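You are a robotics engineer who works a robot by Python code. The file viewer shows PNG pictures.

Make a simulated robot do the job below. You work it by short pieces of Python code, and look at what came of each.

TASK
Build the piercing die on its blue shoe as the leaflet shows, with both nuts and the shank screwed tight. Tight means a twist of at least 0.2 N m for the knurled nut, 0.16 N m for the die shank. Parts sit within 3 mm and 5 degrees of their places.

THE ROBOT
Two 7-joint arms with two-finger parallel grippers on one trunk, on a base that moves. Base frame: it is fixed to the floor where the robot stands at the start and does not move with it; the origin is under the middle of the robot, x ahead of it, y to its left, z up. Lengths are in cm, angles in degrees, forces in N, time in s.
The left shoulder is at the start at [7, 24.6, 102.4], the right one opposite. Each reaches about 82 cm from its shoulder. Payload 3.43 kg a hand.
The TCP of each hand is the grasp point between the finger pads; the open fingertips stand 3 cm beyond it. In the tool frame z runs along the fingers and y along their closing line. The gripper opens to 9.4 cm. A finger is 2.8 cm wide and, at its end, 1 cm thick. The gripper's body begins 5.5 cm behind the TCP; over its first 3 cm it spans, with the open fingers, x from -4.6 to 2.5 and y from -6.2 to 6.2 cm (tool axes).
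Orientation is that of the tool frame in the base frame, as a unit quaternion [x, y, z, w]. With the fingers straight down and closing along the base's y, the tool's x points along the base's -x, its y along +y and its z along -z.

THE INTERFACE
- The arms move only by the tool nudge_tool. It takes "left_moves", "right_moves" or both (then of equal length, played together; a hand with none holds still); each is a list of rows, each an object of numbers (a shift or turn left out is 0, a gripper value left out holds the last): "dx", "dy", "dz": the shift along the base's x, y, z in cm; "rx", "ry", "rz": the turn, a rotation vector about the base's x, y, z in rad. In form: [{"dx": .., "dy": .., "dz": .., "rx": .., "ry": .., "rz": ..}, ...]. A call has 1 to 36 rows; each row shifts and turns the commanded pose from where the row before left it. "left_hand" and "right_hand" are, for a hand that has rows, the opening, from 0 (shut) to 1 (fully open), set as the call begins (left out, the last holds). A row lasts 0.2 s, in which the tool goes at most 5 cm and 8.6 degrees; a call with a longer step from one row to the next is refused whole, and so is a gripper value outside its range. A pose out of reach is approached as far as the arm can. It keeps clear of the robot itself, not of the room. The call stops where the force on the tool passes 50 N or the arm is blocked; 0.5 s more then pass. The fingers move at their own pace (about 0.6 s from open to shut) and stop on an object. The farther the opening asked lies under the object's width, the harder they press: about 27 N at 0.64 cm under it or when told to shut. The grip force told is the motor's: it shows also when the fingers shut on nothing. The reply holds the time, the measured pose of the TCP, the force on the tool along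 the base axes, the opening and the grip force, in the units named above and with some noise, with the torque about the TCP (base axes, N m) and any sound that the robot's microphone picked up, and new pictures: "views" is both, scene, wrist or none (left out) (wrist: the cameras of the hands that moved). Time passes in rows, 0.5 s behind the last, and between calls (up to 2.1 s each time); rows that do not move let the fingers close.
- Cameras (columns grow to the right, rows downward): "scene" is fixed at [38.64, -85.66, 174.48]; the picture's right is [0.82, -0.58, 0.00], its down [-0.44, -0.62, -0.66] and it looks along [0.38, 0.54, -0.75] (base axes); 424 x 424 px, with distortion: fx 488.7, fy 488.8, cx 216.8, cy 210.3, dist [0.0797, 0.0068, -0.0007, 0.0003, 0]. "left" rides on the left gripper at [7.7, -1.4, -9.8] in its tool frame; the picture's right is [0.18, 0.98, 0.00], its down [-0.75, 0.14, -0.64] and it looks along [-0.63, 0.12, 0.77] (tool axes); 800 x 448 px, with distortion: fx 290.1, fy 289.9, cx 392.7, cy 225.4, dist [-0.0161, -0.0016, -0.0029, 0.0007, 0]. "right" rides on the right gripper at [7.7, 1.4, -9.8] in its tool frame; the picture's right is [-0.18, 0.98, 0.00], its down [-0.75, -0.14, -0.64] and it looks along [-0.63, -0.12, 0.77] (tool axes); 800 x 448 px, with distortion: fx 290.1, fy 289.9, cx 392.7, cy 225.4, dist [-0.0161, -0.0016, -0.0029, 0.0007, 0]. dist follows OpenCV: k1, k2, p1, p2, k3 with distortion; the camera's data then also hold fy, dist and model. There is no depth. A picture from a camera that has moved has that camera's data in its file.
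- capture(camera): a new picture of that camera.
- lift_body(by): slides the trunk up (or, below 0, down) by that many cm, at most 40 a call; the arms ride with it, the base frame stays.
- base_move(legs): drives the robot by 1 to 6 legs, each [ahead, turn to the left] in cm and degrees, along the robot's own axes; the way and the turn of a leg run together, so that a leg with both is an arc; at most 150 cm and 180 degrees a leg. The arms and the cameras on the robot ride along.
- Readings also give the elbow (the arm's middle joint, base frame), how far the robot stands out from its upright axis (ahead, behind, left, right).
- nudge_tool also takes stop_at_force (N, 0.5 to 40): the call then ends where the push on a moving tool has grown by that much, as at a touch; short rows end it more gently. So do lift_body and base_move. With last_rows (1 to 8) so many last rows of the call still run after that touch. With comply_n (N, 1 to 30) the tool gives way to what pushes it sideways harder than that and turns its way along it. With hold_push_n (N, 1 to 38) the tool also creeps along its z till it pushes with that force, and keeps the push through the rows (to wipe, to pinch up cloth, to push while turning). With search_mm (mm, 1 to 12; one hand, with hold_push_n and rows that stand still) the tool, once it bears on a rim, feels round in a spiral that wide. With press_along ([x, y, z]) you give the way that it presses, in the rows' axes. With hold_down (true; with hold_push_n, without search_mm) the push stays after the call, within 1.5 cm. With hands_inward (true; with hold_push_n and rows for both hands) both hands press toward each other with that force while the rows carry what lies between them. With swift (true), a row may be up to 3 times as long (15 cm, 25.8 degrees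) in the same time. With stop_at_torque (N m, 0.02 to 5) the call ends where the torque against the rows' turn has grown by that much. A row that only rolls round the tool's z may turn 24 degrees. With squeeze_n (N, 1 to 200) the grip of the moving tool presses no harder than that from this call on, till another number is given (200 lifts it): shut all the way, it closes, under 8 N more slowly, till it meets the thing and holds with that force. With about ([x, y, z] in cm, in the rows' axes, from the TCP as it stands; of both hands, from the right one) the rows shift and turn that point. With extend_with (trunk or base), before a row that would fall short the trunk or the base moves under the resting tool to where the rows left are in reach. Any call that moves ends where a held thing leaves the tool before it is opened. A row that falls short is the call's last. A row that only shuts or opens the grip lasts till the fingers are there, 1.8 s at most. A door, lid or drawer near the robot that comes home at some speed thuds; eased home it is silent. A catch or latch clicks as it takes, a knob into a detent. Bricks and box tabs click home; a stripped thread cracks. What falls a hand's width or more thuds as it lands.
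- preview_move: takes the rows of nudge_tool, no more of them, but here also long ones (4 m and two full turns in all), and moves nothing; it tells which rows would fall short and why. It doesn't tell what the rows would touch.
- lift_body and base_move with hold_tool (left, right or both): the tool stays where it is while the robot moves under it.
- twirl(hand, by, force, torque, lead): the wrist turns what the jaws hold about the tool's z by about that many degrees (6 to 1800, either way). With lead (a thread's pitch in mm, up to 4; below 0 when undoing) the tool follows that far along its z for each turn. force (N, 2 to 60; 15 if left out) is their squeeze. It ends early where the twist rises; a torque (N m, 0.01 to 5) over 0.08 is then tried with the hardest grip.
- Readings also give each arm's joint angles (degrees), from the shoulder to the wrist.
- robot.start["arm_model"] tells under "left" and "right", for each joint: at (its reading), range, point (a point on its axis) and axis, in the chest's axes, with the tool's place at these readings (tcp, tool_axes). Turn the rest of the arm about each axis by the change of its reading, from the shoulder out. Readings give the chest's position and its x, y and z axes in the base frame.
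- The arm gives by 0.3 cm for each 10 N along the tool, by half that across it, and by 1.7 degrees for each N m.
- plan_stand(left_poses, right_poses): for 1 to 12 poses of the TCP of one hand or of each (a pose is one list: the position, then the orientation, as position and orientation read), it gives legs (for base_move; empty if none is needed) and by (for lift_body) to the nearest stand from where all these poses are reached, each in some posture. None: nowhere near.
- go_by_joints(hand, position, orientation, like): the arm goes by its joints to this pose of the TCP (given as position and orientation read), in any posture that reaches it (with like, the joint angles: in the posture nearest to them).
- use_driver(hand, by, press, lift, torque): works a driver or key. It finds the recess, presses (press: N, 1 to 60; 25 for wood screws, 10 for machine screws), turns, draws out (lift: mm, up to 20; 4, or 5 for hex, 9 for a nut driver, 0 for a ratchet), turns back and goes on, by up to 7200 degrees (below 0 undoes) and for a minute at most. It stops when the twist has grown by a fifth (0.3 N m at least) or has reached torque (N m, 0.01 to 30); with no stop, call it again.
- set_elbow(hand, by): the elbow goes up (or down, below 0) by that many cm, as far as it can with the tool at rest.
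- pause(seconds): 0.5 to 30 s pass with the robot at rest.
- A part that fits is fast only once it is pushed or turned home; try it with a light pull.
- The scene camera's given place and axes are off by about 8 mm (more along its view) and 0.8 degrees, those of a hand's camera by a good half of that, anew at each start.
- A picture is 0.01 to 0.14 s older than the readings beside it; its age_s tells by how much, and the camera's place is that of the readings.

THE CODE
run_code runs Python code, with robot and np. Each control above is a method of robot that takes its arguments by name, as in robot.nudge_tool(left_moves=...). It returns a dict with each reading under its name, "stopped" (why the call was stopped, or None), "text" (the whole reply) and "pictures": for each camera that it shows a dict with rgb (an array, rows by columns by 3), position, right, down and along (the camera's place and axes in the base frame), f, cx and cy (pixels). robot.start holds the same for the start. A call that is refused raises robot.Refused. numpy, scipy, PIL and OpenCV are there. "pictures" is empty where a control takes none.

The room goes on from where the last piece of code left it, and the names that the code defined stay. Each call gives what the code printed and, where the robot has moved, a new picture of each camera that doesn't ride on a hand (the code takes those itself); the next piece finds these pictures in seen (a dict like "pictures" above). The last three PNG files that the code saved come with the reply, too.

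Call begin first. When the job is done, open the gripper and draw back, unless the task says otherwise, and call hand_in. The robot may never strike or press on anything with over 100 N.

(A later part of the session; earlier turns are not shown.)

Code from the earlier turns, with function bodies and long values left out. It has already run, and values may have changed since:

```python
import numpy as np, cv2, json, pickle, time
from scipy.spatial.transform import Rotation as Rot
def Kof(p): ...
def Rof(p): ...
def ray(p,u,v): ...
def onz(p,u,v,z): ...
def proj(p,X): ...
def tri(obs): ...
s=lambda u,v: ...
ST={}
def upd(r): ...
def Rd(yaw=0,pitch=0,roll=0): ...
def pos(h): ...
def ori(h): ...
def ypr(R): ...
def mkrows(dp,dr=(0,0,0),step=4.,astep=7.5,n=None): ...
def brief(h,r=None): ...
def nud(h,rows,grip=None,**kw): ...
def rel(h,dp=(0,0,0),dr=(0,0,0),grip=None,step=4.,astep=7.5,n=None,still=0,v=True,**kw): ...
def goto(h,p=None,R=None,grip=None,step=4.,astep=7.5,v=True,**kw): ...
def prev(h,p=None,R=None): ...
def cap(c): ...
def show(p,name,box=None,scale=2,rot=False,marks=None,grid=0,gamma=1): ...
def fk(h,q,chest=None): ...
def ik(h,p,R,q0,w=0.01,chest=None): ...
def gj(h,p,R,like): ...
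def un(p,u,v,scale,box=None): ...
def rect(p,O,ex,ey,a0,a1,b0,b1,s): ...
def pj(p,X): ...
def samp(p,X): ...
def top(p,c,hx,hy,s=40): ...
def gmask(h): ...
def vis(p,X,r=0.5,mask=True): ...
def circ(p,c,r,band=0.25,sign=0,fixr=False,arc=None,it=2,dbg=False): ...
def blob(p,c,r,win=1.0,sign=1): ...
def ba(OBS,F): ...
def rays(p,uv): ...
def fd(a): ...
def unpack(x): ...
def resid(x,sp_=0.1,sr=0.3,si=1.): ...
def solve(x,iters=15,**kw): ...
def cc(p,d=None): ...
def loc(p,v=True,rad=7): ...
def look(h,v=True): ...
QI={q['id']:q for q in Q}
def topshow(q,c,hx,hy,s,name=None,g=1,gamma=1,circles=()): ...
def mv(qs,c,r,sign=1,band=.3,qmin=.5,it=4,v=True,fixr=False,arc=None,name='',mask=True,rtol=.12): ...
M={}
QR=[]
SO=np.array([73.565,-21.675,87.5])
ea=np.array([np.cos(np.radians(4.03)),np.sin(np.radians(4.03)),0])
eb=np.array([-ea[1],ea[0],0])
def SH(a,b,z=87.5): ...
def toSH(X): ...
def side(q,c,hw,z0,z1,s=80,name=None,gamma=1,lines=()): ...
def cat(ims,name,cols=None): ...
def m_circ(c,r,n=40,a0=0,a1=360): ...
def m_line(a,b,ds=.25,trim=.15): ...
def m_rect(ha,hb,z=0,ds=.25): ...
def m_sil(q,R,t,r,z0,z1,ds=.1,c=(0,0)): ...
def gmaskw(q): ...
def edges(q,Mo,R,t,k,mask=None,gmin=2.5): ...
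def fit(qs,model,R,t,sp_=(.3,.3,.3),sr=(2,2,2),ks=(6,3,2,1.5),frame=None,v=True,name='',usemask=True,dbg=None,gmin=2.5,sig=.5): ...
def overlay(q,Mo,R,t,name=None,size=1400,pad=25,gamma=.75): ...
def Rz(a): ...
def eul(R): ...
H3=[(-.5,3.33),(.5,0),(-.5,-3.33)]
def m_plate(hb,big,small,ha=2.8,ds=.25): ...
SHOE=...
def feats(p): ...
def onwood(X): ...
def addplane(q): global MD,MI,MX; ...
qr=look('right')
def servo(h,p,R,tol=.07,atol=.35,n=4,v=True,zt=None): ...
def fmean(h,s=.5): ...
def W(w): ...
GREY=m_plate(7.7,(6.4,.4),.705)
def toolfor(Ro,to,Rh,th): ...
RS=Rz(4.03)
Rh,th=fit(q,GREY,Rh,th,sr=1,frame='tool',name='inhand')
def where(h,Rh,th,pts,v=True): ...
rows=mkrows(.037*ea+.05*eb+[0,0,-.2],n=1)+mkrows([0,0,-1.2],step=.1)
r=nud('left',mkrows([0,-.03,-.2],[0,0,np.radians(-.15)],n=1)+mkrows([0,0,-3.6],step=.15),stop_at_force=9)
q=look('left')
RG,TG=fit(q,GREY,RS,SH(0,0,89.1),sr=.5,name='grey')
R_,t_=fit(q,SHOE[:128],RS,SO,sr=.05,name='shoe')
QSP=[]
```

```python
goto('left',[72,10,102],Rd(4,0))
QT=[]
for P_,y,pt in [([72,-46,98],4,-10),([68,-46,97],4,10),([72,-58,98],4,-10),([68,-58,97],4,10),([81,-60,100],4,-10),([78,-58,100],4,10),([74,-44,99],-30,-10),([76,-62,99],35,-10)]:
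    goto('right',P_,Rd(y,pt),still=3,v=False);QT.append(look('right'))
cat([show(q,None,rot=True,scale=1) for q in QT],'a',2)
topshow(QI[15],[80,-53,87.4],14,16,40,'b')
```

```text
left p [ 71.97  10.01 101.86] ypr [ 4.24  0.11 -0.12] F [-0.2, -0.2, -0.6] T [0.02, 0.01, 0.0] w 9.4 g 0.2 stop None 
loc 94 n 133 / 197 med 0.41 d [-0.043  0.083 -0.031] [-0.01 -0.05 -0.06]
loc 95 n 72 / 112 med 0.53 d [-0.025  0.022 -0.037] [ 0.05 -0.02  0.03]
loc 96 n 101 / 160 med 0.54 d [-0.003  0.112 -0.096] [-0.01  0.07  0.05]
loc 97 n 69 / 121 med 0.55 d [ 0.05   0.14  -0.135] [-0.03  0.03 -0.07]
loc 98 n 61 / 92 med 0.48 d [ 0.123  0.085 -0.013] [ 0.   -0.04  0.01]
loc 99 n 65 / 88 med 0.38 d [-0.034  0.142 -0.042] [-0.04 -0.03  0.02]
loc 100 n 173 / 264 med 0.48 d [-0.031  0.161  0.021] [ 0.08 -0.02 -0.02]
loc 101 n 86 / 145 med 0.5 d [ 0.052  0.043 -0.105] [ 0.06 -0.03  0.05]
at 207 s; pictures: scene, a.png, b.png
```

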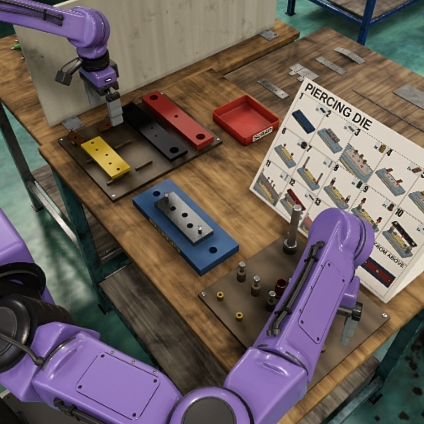

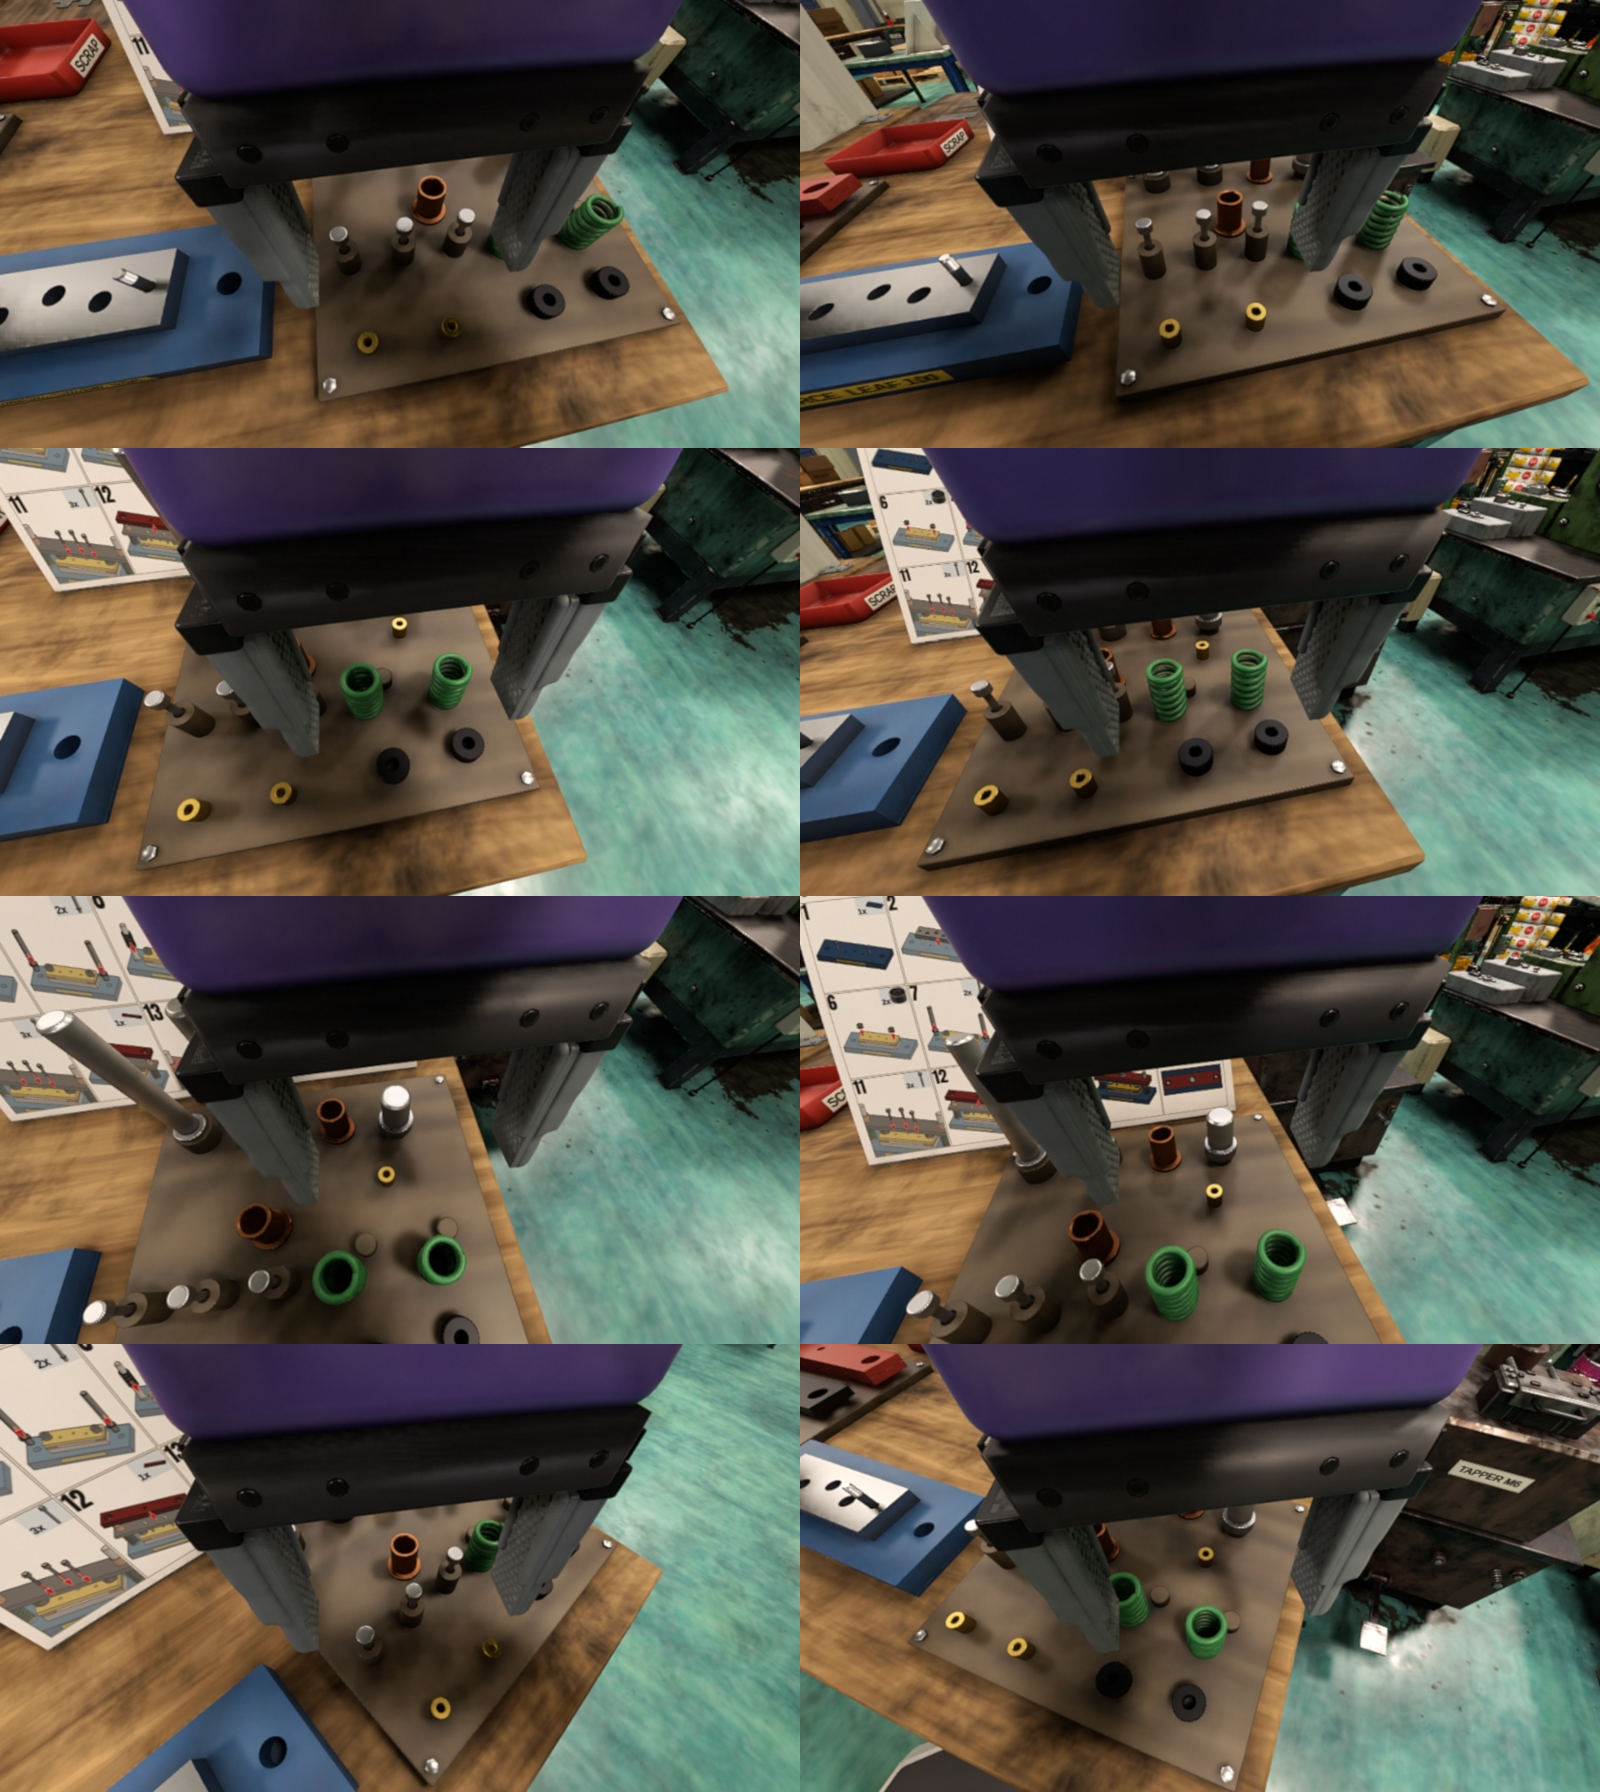

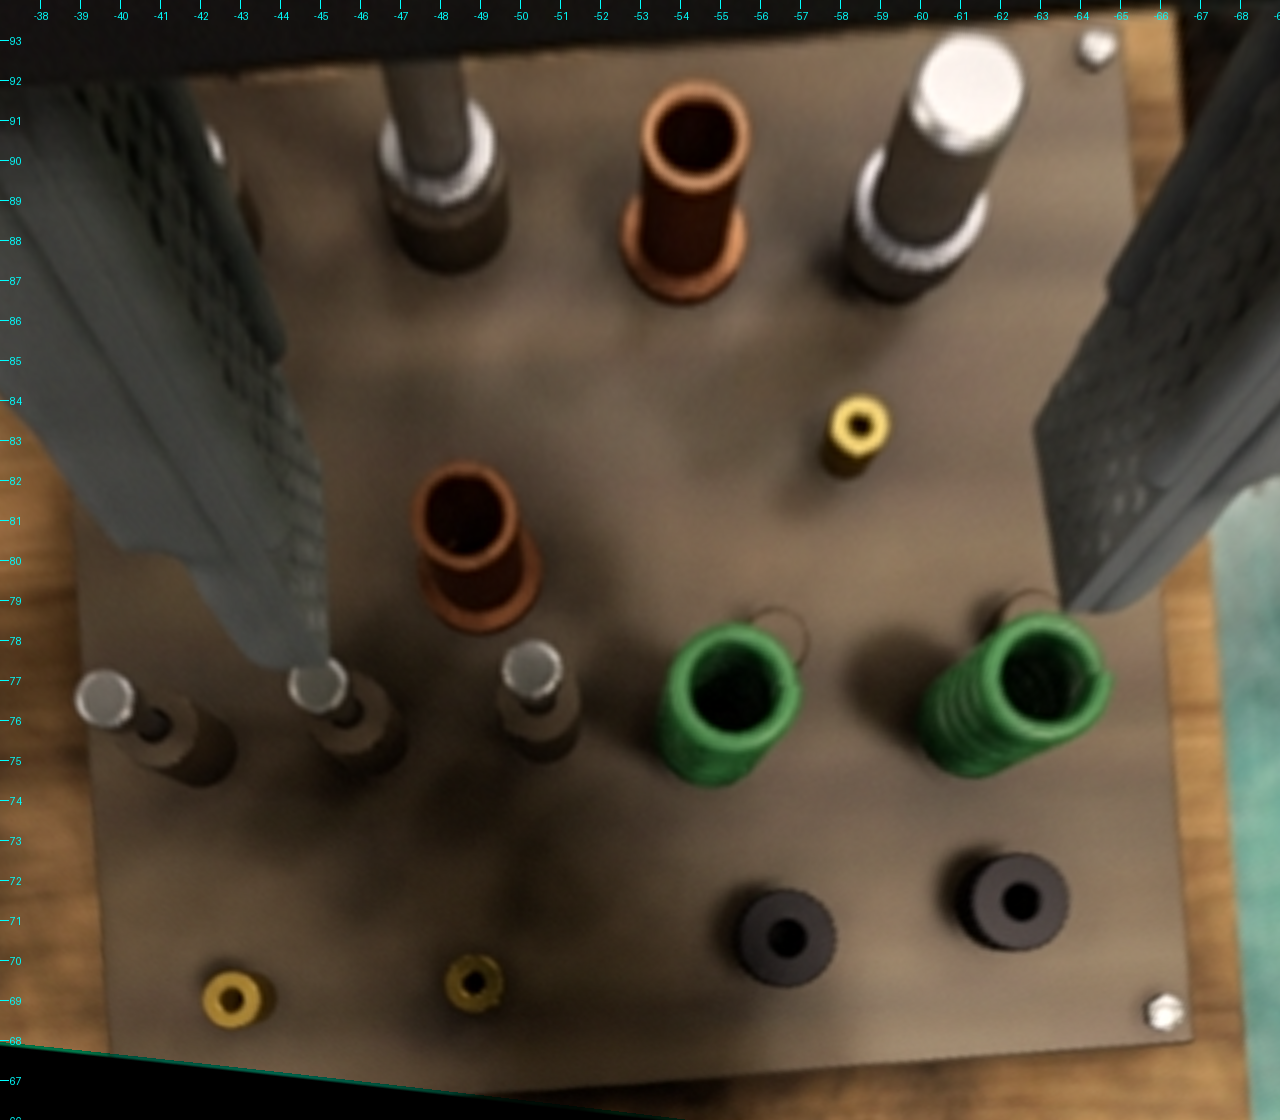

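```python
QA=QT+[QI[i] for i in(14,15,16,17,19,25,29,30,31)]+[QR[1],qr]
for n,c,r,sg in [('b1',[69,-42.8,87.4],.68,-1),('b2',[69.45,-48.85,87.4],.68,-1),('b3',[83.4,-58.5,87.4],.68,-1),('b1i',[69,-42.8,87.4],.3,1),('b2i',[69.45,-48.85,87.4],.3,1),('b3i',[83.4,-58.5,87.4],.3,1),
  ('n1i',[70.55,-56.65,87.2],.45,1),('n2i',[71.5,-62.5,87.2],.45,1)]:
    M[n]=mv(QA,c,r,name=n,sign=sg,band=.2,qmin=.4)
q15=QI[15]
def g15(x,y,z):
    o=q15['position'];X=np.array([x,y,87.4]);return o+(X-o)*(z-o[2])/(87.4-o[2])
def zsearch(x,y,r,sg,z0,z1,name):
    best=None
    for z in np.arange(z0,z1,.2):
        c=g15(x,y,z);r_=r*(q15['position'][2]-z)/(q15['position'][2]-87.4);th=np.linspace(0,6.28,40)[:,None];sc=[]
        for q in QA:
            if not vis(q,c,r_+.1):continue
            rr=np.array([[r_-.08,r_+.08]]);I=samp(q,np.stack([c[0]+np.cos(th)*rr,c[1]+np.sin(th)*rr,0*th*rr+z],-1)).sum(2);sc.append(np.mean(np.tanh(sg*(I[:,1]-I[:,0])/40)))
        if len(sc)>2 and(best is None or np.mean(sc)>best[0]):best=(np.mean(sc),c,r_)
    M[name]=mv(QA,best[1],best[2],sign=sg,band=.15,qmin=.35,name=name)
for a in[(76.55,-39.6,.7,-1,89,93,'p1'),(76.9,-44.95,.7,-1,89,93,'p2'),(77.3,-50.3,.7,-1,89,93,'p3'),(81.1,-48.6,1.0,1,88,91,'u1i'),(90.6,-54.4,1.0,1,88,91,'u2i'),(76.85,-55.35,1.6,-1,89,92,'s1'),(77.1,-63.1,1.6,-1,89,92,'s2'),(91.75,-61.15,1.4,-1,89,93,'sh')]:zsearch(*a)
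cat([side(qr,M['b1'][0],1.3,84.8,88.8,130),side(QT[1],M['b1'][0],1.3,84.8,88.8,130),side(QT[1],M['b2'][0],1.3,84.8,88.8,130),side(QT[5],M['b3'][0],1.3,84.8,88.8,130)],'a')
cat([side(qr,M['p1'][0],1.5,84.8,92,100),side(qr,M['p2'][0],1.5,84.8,92,100),side(qr,M['u1i'][0],2,84.8,92,100),side(QT[3],M['n1i'][0],2,84.8,92,100,gamma=.7)],'b')
cat([side(QT[3],M['s1'][0],2,84.8,93,80),side(QT[3],M['s2'][0],2,84.8,93,80),side(QR[1],M['sh'][0],2,84.8,93,80),side(qr,[89.08,-41.96],2,84.8,102,60),side(qr,[89.6,-48.36],2,84.8,102,60)],'c')
```

```text
b1 [ 69.023 -42.893  87.746] r 0.683 n 13 e 0.011 0.026
b2 [ 69.436 -48.882  87.728] r 0.695 n 14 e 0.015 0.026
b3 [ 83.225 -58.419  87.722] r 0.691 n 11 e 0.013 0.022
b1i [ 69.024 -42.9    87.747] r 0.305 n 16 e 0.014 0.03
b2i [ 69.44  -48.874  87.721] r 0.301 n 14 e 0.013 0.03
b3i [ 83.235 -58.415  87.714] r 0.289 n 13 e 0.014 0.032
n1i [ 70.557 -56.661  87.547] r 0.471 n 11 e 0.014 0.037
n2i [ 71.471 -62.469  87.539] r 0.479 n 10 e 0.018 0.032
p1 [ 75.477 -41.578  91.731] r 0.597 n 16 e 0.011 0.033
p2 [ 75.793 -46.068  91.717] r 0.593 n 14 e 0.015 0.04
p3 [ 76.113 -50.549  91.707] r 0.599 n 14 e 0.014 0.033
u1i [ 80.088 -48.907  89.91 ] r 0.928 n 16 e 0.014 0.029
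u2i [ 88.66  -54.16   89.932] r 0.928 n 9 e 0.014 0.026
s1 [ 75.905 -54.859  90.964] r 1.351 n 10 e 0.03 0.063
s2 [ 76.123 -61.61   90.936] r 1.322 n 9 e 0.016 0.031
sh [ 88.282 -59.752  91.778] r 1.069 n 6 e 0.013 0.022
at 207 s; pictures: a.png, b.png, c.png
```

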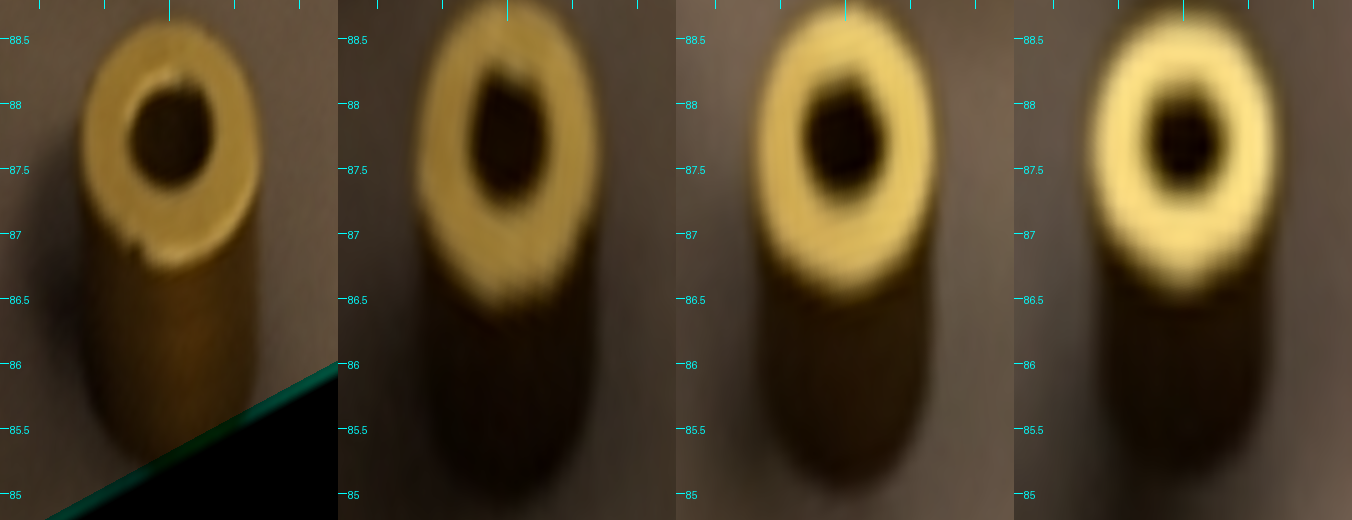

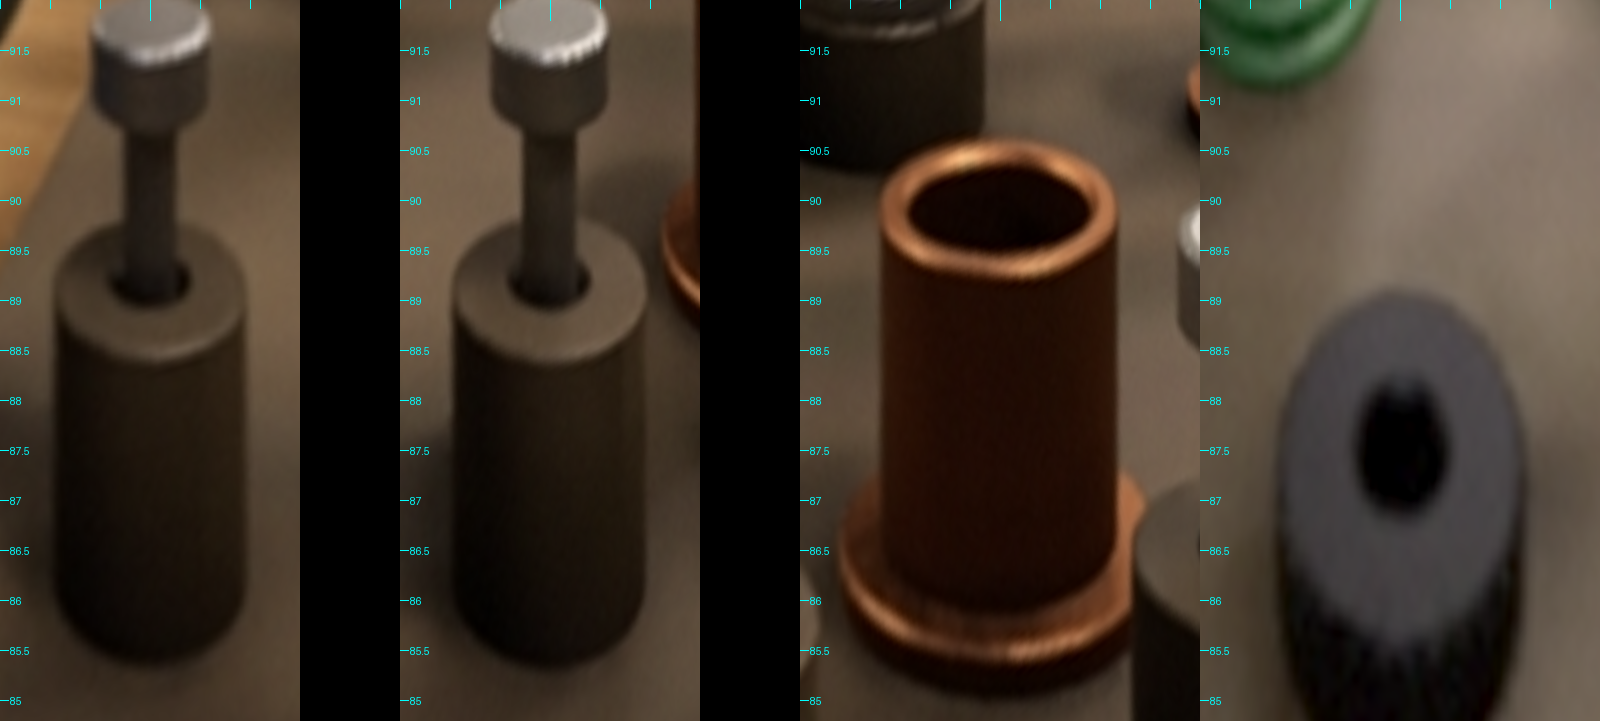

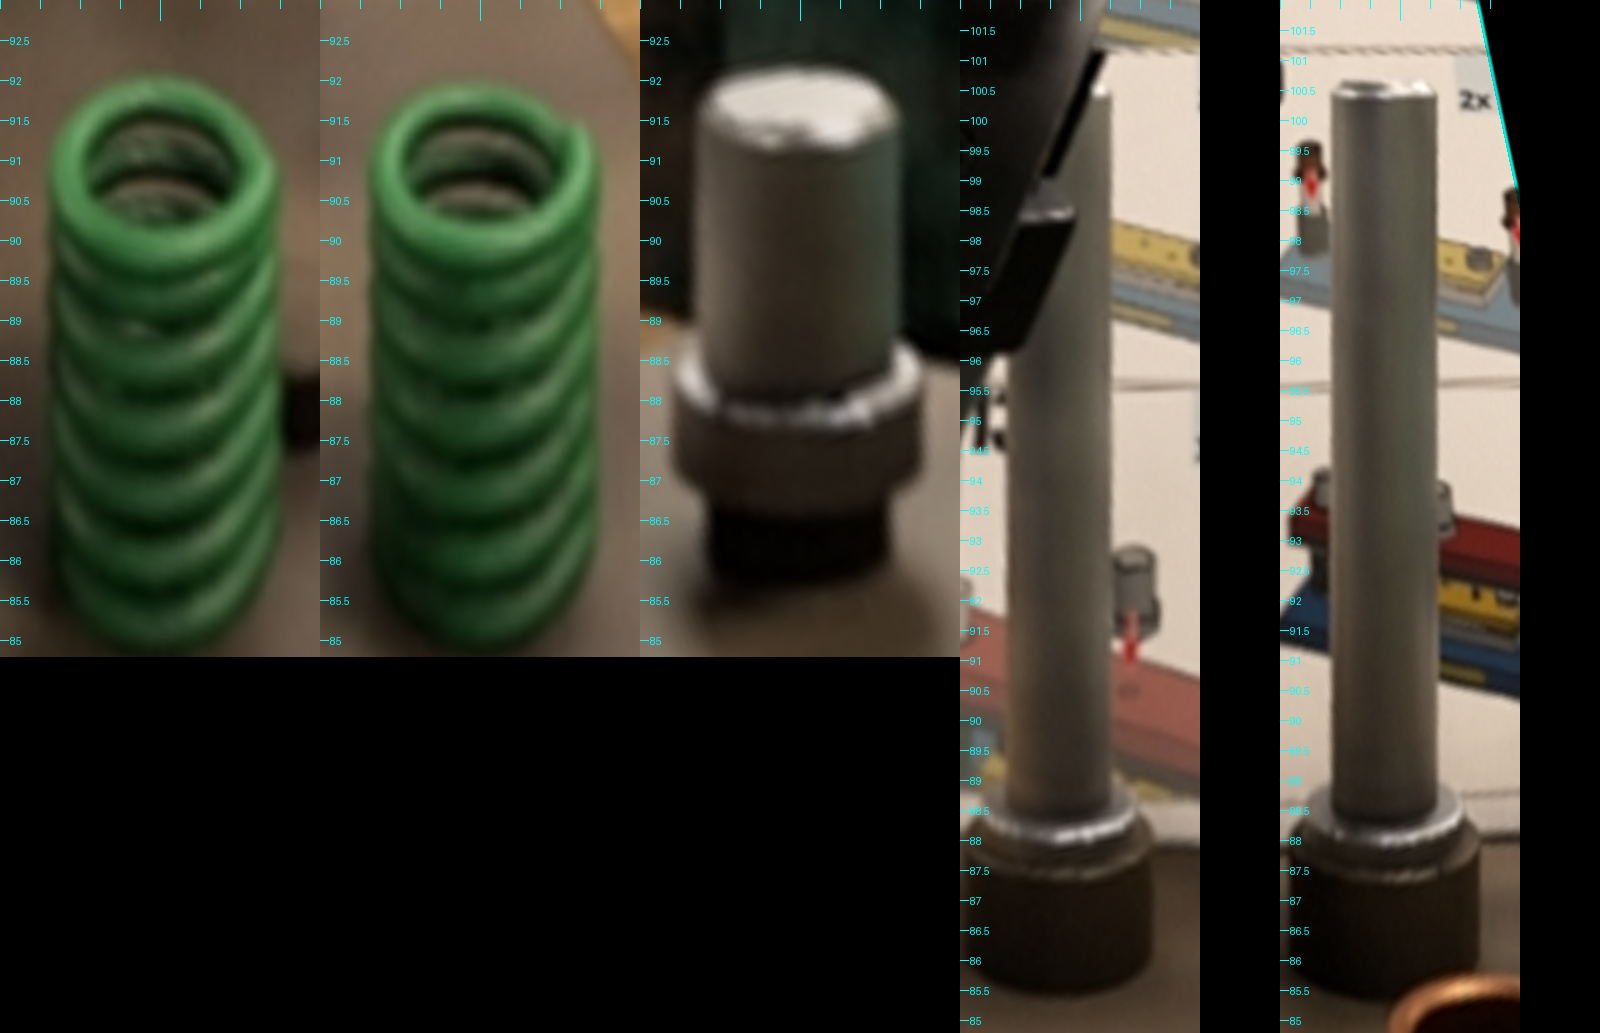

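```python
lib=r'''
RU=np.diag([-1.,1,-1])   # upright object in the tool frame when the tool points down
def m_btn(q,R,t): return np.vstack([m_circ((0,0,0),.685,48),m_circ((0,0,0),.3,24),m_sil(q,R,t,.68,-1.5,-.05)])
def pick(h,c,yaw,w_open,hold,model,pre=2.0,name='',sp_=(.3,.3,.05),close=True):
    """c: top centre. hold: TCP height over the top"""
    Rt=Rd(yaw);c=np.array(c,float)
    goto(h,c+[0,0,3+pre],Rt,grip=W(w_open),step=2.5,still=2,v=False)
    q=look(h,False);R_,t_=fit(q,model,np.eye(3),c,sp_=sp_,sr=.01,name=name)
    dr=Rot.from_matrix(Rt@q['Rt'].T).as_rotvec();dp=t_+[0,0,hold]-q['T']
    r=nud(h,mkrows([dp[0],dp[1],-.2],dr,step=.5)+mkrows([0,0,dp[2]+.2],step=.5)+[{'dx':0}],stop_at_force=4);brief(h,r)
    q=look(h,False);R_,t_=fit(q,model,np.eye(3),t_,sp_=sp_,sr=.01,name=name);off=q['Rt'].T@(t_-q['T']);print('in tool',off)
    return q,t_,off
'''
open('lib10.py','w').write(lib); exec(lib)
print([addplane(q) for q in QT[:2]]) if False else None
goto('right',[70,-48,99],Rd(4))
q,t_,off=pick('right',M['b1'][0],4,3.0,2.25,m_btn,name='b1')
overlay(q,m_btn(q,np.eye(3),t_),np.eye(3),t_,'a',pad=60)
```

```text
right p [ 70.21 -47.93  99.02] ypr [4.24 0.35 0.1 ] F [0.0, 0.0, 0.7] T [0.03, -0.01, 0.02] w 9.41 g 0.1 stop None 
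b1 t [ 69.002 -42.914  87.751] n 81 / 100 med 0.16 moved [-0.021 -0.022  0.005] [-0. -0. -0.] sd [0.024 0.006 0.045]
right p [ 69.02 -43.    89.99] ypr [ 4.01  0.11 -0.12] F [0.5, 0.5, 0.5] T [-0.02, 0.03, 0.04] w 2.99 g 0.0 stop None 
b1 t [ 69.047 -42.882  87.73 ] n 76 / 100 med 0.4 moved [ 0.045  0.033 -0.021] [0. 0. 0.] sd [0.029 0.008 0.043]
in tool [0.014 0.063 2.233]
at 212 s; pictures: scene, a.png
```

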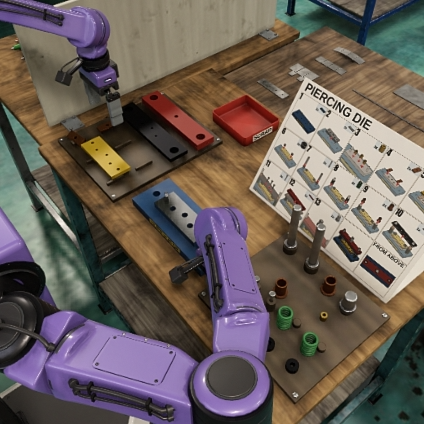

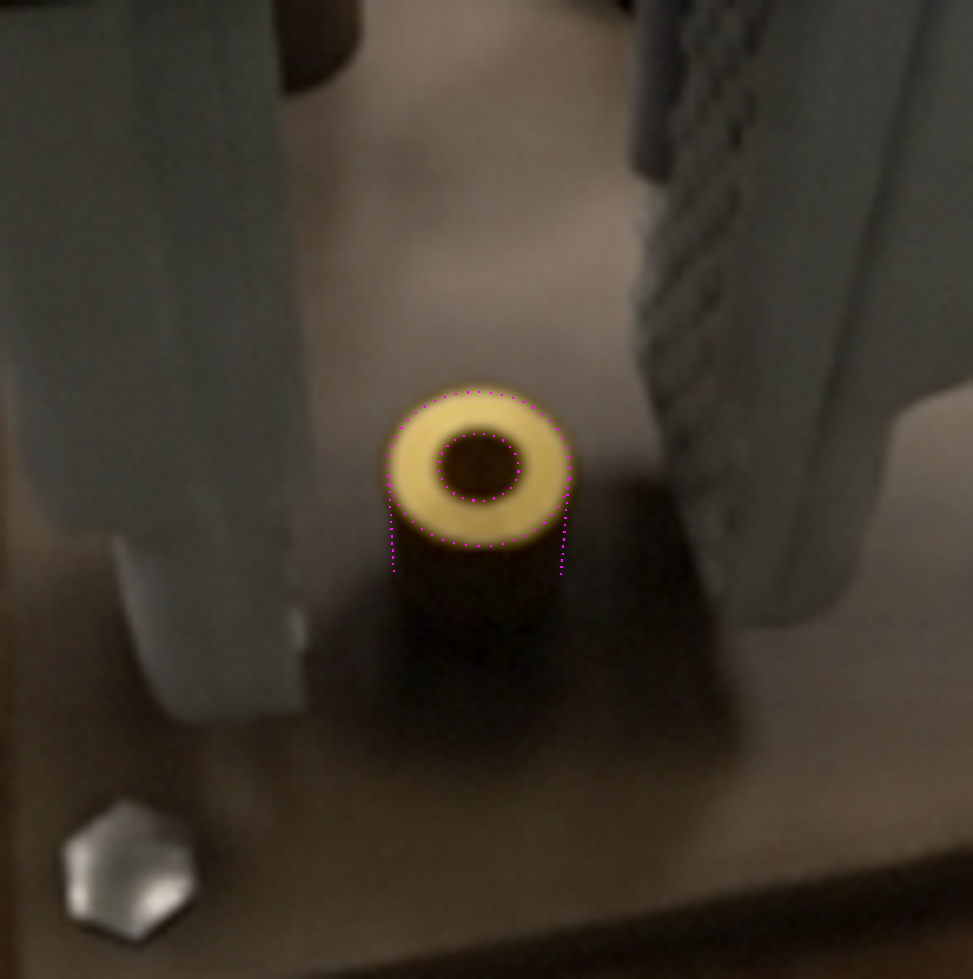

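```python
def m_btn(q,R,t): return np.vstack([m_circ((0,0,0),.695,48),m_circ((0,0,0),.315,24)])
R_,t_=fit(q,m_btn,np.eye(3),t_,sp_=(.3,.3,.03),sr=.01,name='b');off=q['Rt'].T@(t_-q['T']);print(off)
r=rel('right',grip=0,still=5)
q=look('right');Rh=q['Rt'].T;Rh,th=fit(q,m_btn,Rh,off,sp_=(.2,.2,.02),sr=.01,frame='tool',name='inhand')
rel('right',[0,0,8],step=1.5,still=2)
q=look('right');Rh,th=fit(q,m_btn,Rh,th,sp_=(.2,.2,.02),sr=.01,frame='tool',name='inhand')
overlay(q,m_btn(q,0,0),q['Rt']@Rh,q['T']+q['Rt']@th,'a',pad=50)
```

```text
b t [ 69.06  -42.915  87.722] n 52 / 72 med 0.24 moved [ 0.013 -0.033 -0.008] [-0.  0.  0.] sd [0.02  0.007 0.029]
[0.003 0.029 2.241]
right p [ 69.03 -43.    89.98] ypr [ 4.01  0.11 -0.12] F [-0.5, 0.3, 0.5] T [0.01, 0.02, -0.02] w 1.29 g 26.8 stop None 
loc 104 n 47 / 70 med 0.51 d [-0.049  0.094 -0.044] [-0.06  0.02 -0.03]
inhand t [-0.001  0.021  2.241] n 32 / 37 med 0.28 moved [ 0.004 -0.007 -0.001] [-0.  0.  0.] sd [0.017 0.012 0.02 ]
right p [ 69.02 -43.07  97.91] ypr [ 4.01  0.11 -0.12] F [-0.7, 0.2, -0.3] T [0.0, 0.01, 0.04] w 1.29 g 26.5 stop None 
loc 105 n 143 / 219 med 0.47 d [ 0.018 -0.007  0.051] [ 0.   -0.07  0.02]
inhand t [0.008 0.024 2.242] n 31 / 37 med 0.24 moved [-0.009  0.002 -0.   ] [-0.  0.  0.] sd [0.016 0.012 0.02 ]
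at 215 s; pictures: scene, a.png
```

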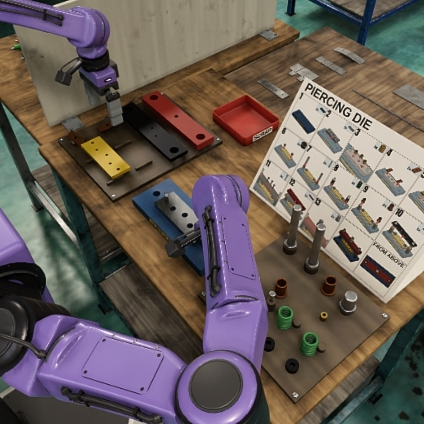

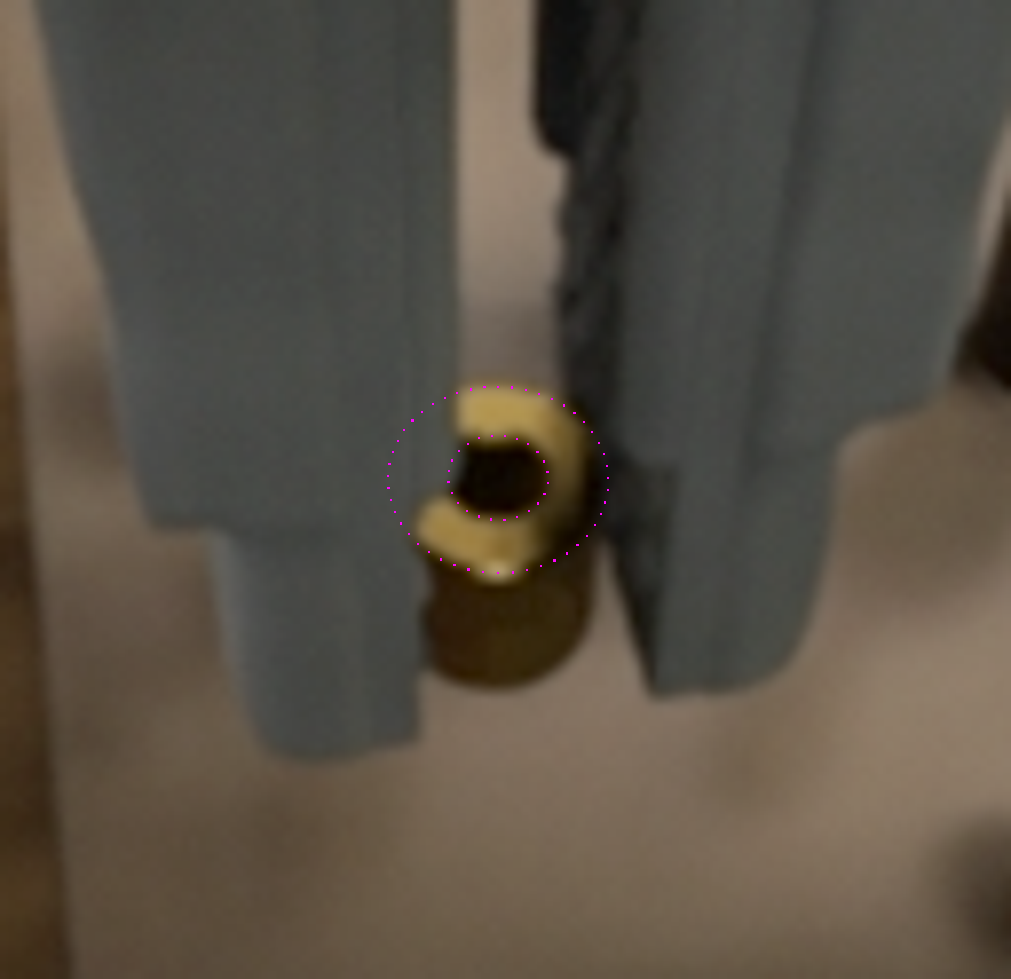

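```python
lib=r'''
def servo2(h,target,Ro,Rh,th,ref=None,tol=.05,atol=.35,n=4,v=True):
    """bring the held thing's origin to target; ref=(model,R,t) is refitted in each picture to take out the localiser's bias"""
    for i in range(n+1):
        q=look(h,False);bias=np.zeros(3)
        if ref is not None:
            R_,t_=fit(q,ref[0],ref[1],ref[2],sp_=(.06,.06,.03),sr=.02,ks=(3,2,1.5),v=False);bias=t_-ref[2]
        T,Rt=toolfor(Ro,np.array(target)+bias,Rh,th)
        dp=T-q['T'];dr=Rot.from_matrix(Rt@q['Rt'].T).as_rotvec()
        if (np.linalg.norm(dp[:2])<tol and abs(dp[2])<.15 and np.degrees(np.linalg.norm(dr))<atol) or i==n: break
        rel(h,dp,dr,step=2,still=2,v=False)
    if v: print('servo',i,'err',dp,np.degrees(dr).round(2),'bias',bias)
    return q,dp
def lower(h,dz,dp=(0,0,0),f=3,step=.1,first=.1,**kw):
    rows=mkrows([dp[0],dp[1],-first],n=1)+mkrows([0,0,-(dz-first)],step=step)
    assert len(rows)<=36
    r=nud(h,rows,stop_at_force=f,**kw);brief(h,r);return r
'''
open('lib11.py','w').write(lib); exec(lib)
Rh=RU.T@Rz(0);Rh=Rd(0).T   # object frame = upright, yaw of the tool
def holeG(i,z=0): return TG+RG@np.array([*H3[i],z])
tgt=holeG(0)+[0,0,1.6+.3]
goto('right',[73,-21,99],Rd(-86),step=3)
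goto('right',tgt+[0,0,2.24+1.5],Rd(-86),step=2,still=2)
q,dp=servo2('right',tgt,Rz(-86),Rh,th,ref=(GREY,RG,TG))
overlay(q,GREY,RG,TG,'a');print(ST['right_joint angles'])
```

```text
right p [ 73.12 -20.82  98.94] ypr [-86.03  -0.4    0.26] F [-0.1, -0.2, 0.5] T [0.01, 0.02, 0.0] w 1.29 g 27.2 stop None 
right p [ 72.77 -18.34  94.79] ypr [-85.87   0.49  -0.02] F [0.0, 0.5, -0.3] T [-0.01, 0.0, -0.02] w 1.29 g 26.7 stop None 
servo 4 err [-0.059  0.026 -0.018] [-0.21 -0.29  0.07] bias [ 0.005 -0.014 -0.018]
[133.6, -5.7, 37.9, 93.8, -15.8, -57.0, 157.9]
at 223 s; pictures: scene, a.png
```

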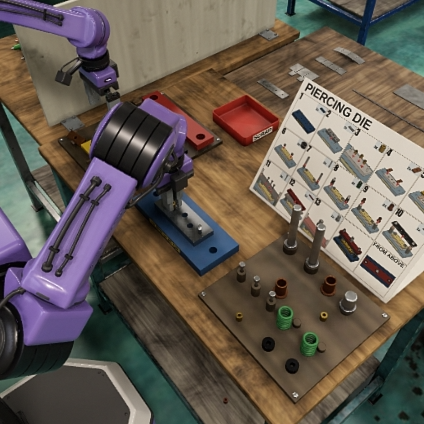

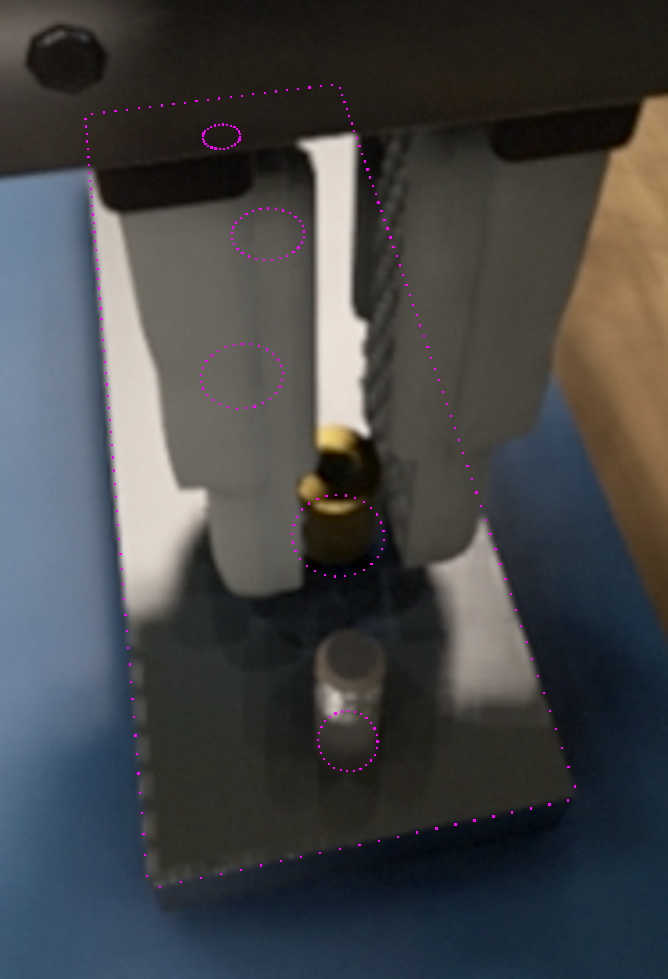

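```python
r=lower('right',.95,dp,f=3)
q,o=where('right',Rh,th,[(0,0,-1.6)]);print(toSH(holeG(0)));print(fmean('right'))
```

```text
right p [ 72.86 -18.43  92.87] ypr [-86.11  -0.25  -0.23] F [0.2, 0.4, 0.5] T [0.02, 0.0, -0.01] w 1.29 g 27.0 stop stopped in row 8 (right hand): the force on the tool changed by as much as was asked; the commanded pose now lies on the row's line, as far along as the tool got 
where [-0.514  3.414 89.015] [-86.07   0.19  -0.27]
[-0.494  3.346 89.112]
(array([-0.3,  0.5,  0.3]), array([0.04, 0.05, 0.  ]))
at 225 s; pictures: scene
```

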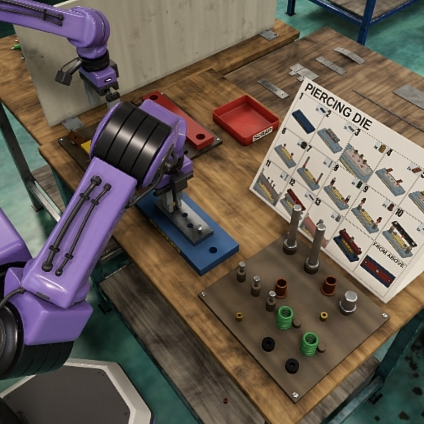

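```python
r=nud('right',[{'dx':0}]*3,hold_push_n=6,search_mm=2);print(r['text'][:900])
q,o=where('right',Rh,th,[(0,0,-1.6)]);print(fmean('right'))
overlay(q,m_btn(q,0,0),q['Rt']@Rh,q['T']+q['Rt']@th,'a',pad=50)
```

```text
time: 230.4
left_position: [71.85, 9.96, 101.98]
left_orientation: [-0.036, 0.999, -0.002, 0.001]
left_contact_force: [-0.3, 0.6, 0.2]
left_mean force: [-0.07, -0.08, 0.19]
left_wrist_torque: [-0.03, -0.02, -0.01]
left_width: 9.4
left_finger_force: 0.0
left_joint angles: [146.6, 51.5, 32.1, 108.9, -36.2, -87.4, 62.1]
left_elbow: [43.2, 25.35, 129.11]
right_position: [73.04, -18.56, 92.04]
right_orientation: [0.682, 0.731, 0.0, 0.0]
right_contact_force: [-2.3, 0.9, 0.0]
right_mean force: [-0.73, -0.56, 4.64]
right_wrist_torque: [0.05, 0.07, 0.01]
right_width: 1.2
right_finger_force: 26.6
right_joint angles: [132.7, -6.8, 36.6, 93.5, -15.7, -55.3, 157.0]
right_elbow: [57.17, -39.28, 131.89]
right joints allow a turn about the tool's z of: [20.0, -360.0]
the right tool went since the first touch: [0.12, -0.15, -0.73]
trunk travel left (down, up): [-72.3, 11.7]
robot x, y, heading: [26.8, -2
where [-0.411  3.254 88.284] [-86.11   0.08  -0.26]
(array([-3. , -0.2,  0.1]), array([0.03, 0.09, 0.02]))
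at 231 s; pictures: scene, a.png
```

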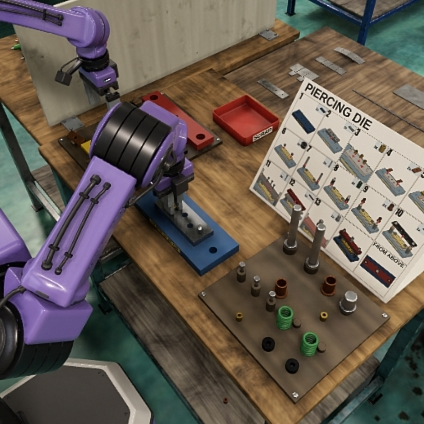

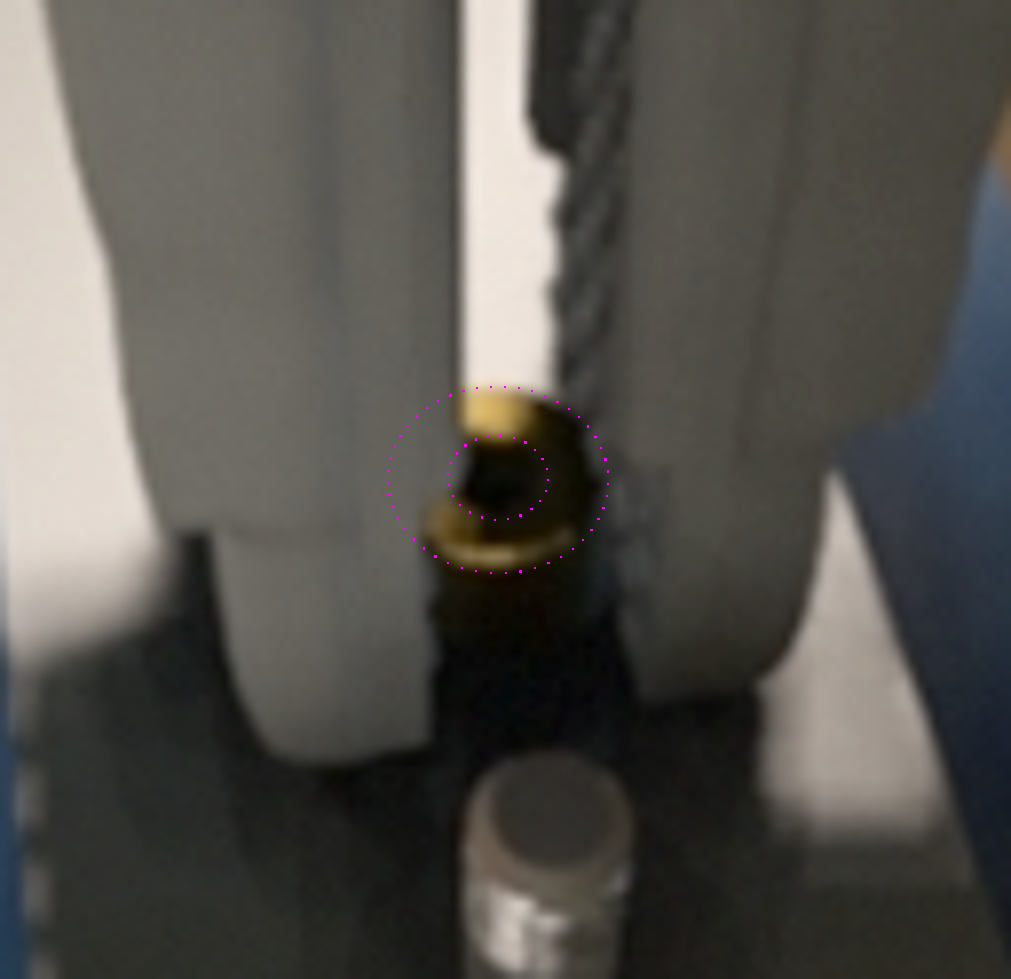

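```python
rel('right',[-.05,.05,.1],grip=W(2.6),still=3)
rel('right',[0,0,4.5],step=1.5,still=2)
rel('right',[0,0,1],grip=W(5),still=2)
q=look('right');R_,t_=fit(q,GREY,RG,TG,sp_=(.1,.1,.03),sr=(.02,.02,.5),name='grey');print(toSH(t_),eul(R_))
R_,t2=fit(q,m_btn,np.eye(3),holeG(0),sp_=(.02,.02,.5),sr=.01,name='btn')
overlay(q,GREY,RG,TG,'a')
```

```text
right p [ 73.16 -18.44  92.14] ypr [-86.19  -0.01  -0.16] F [0.6, -0.4, -0.3] T [-0.03, -0.03, 0.01] w 2.61 g 0.1 stop None 
right p [ 72.98 -18.49  96.7 ] ypr [-86.11   0.08  -0.08] F [0.0, 0.0, -0.5] T [0.0, 0.01, 0.01] w 2.62 g 0.1 stop None 
right p [ 72.97 -18.55  97.69] ypr [-86.11  -0.09  -0.24] F [0.4, -0.4, -0.3] T [0.0, -0.03, 0.02] w 5.0 g 0.1 stop None 
loc 113 n 195 / 279 med 0.45 d [0.037 0.064 0.111] [-0.02  0.14  0.01]
grey t [ 73.596 -21.661  89.088] n 238 / 265 med 0.11 moved [ 0.018 -0.006 -0.024] [ 0.   -0.   -0.18] sd [0.004 0.007 0.013]
[ 0.032  0.012 89.088] [ 3.99  0.1  -0.03]
btn t [ 72.822 -18.368  89.103] n 33 / 72 med 0.72 moved [-0.015  0.003 -0.009] [-0.  0. -0.] sd [0.009 0.019 0.058]
at 234 s; pictures: scene, a.png
```

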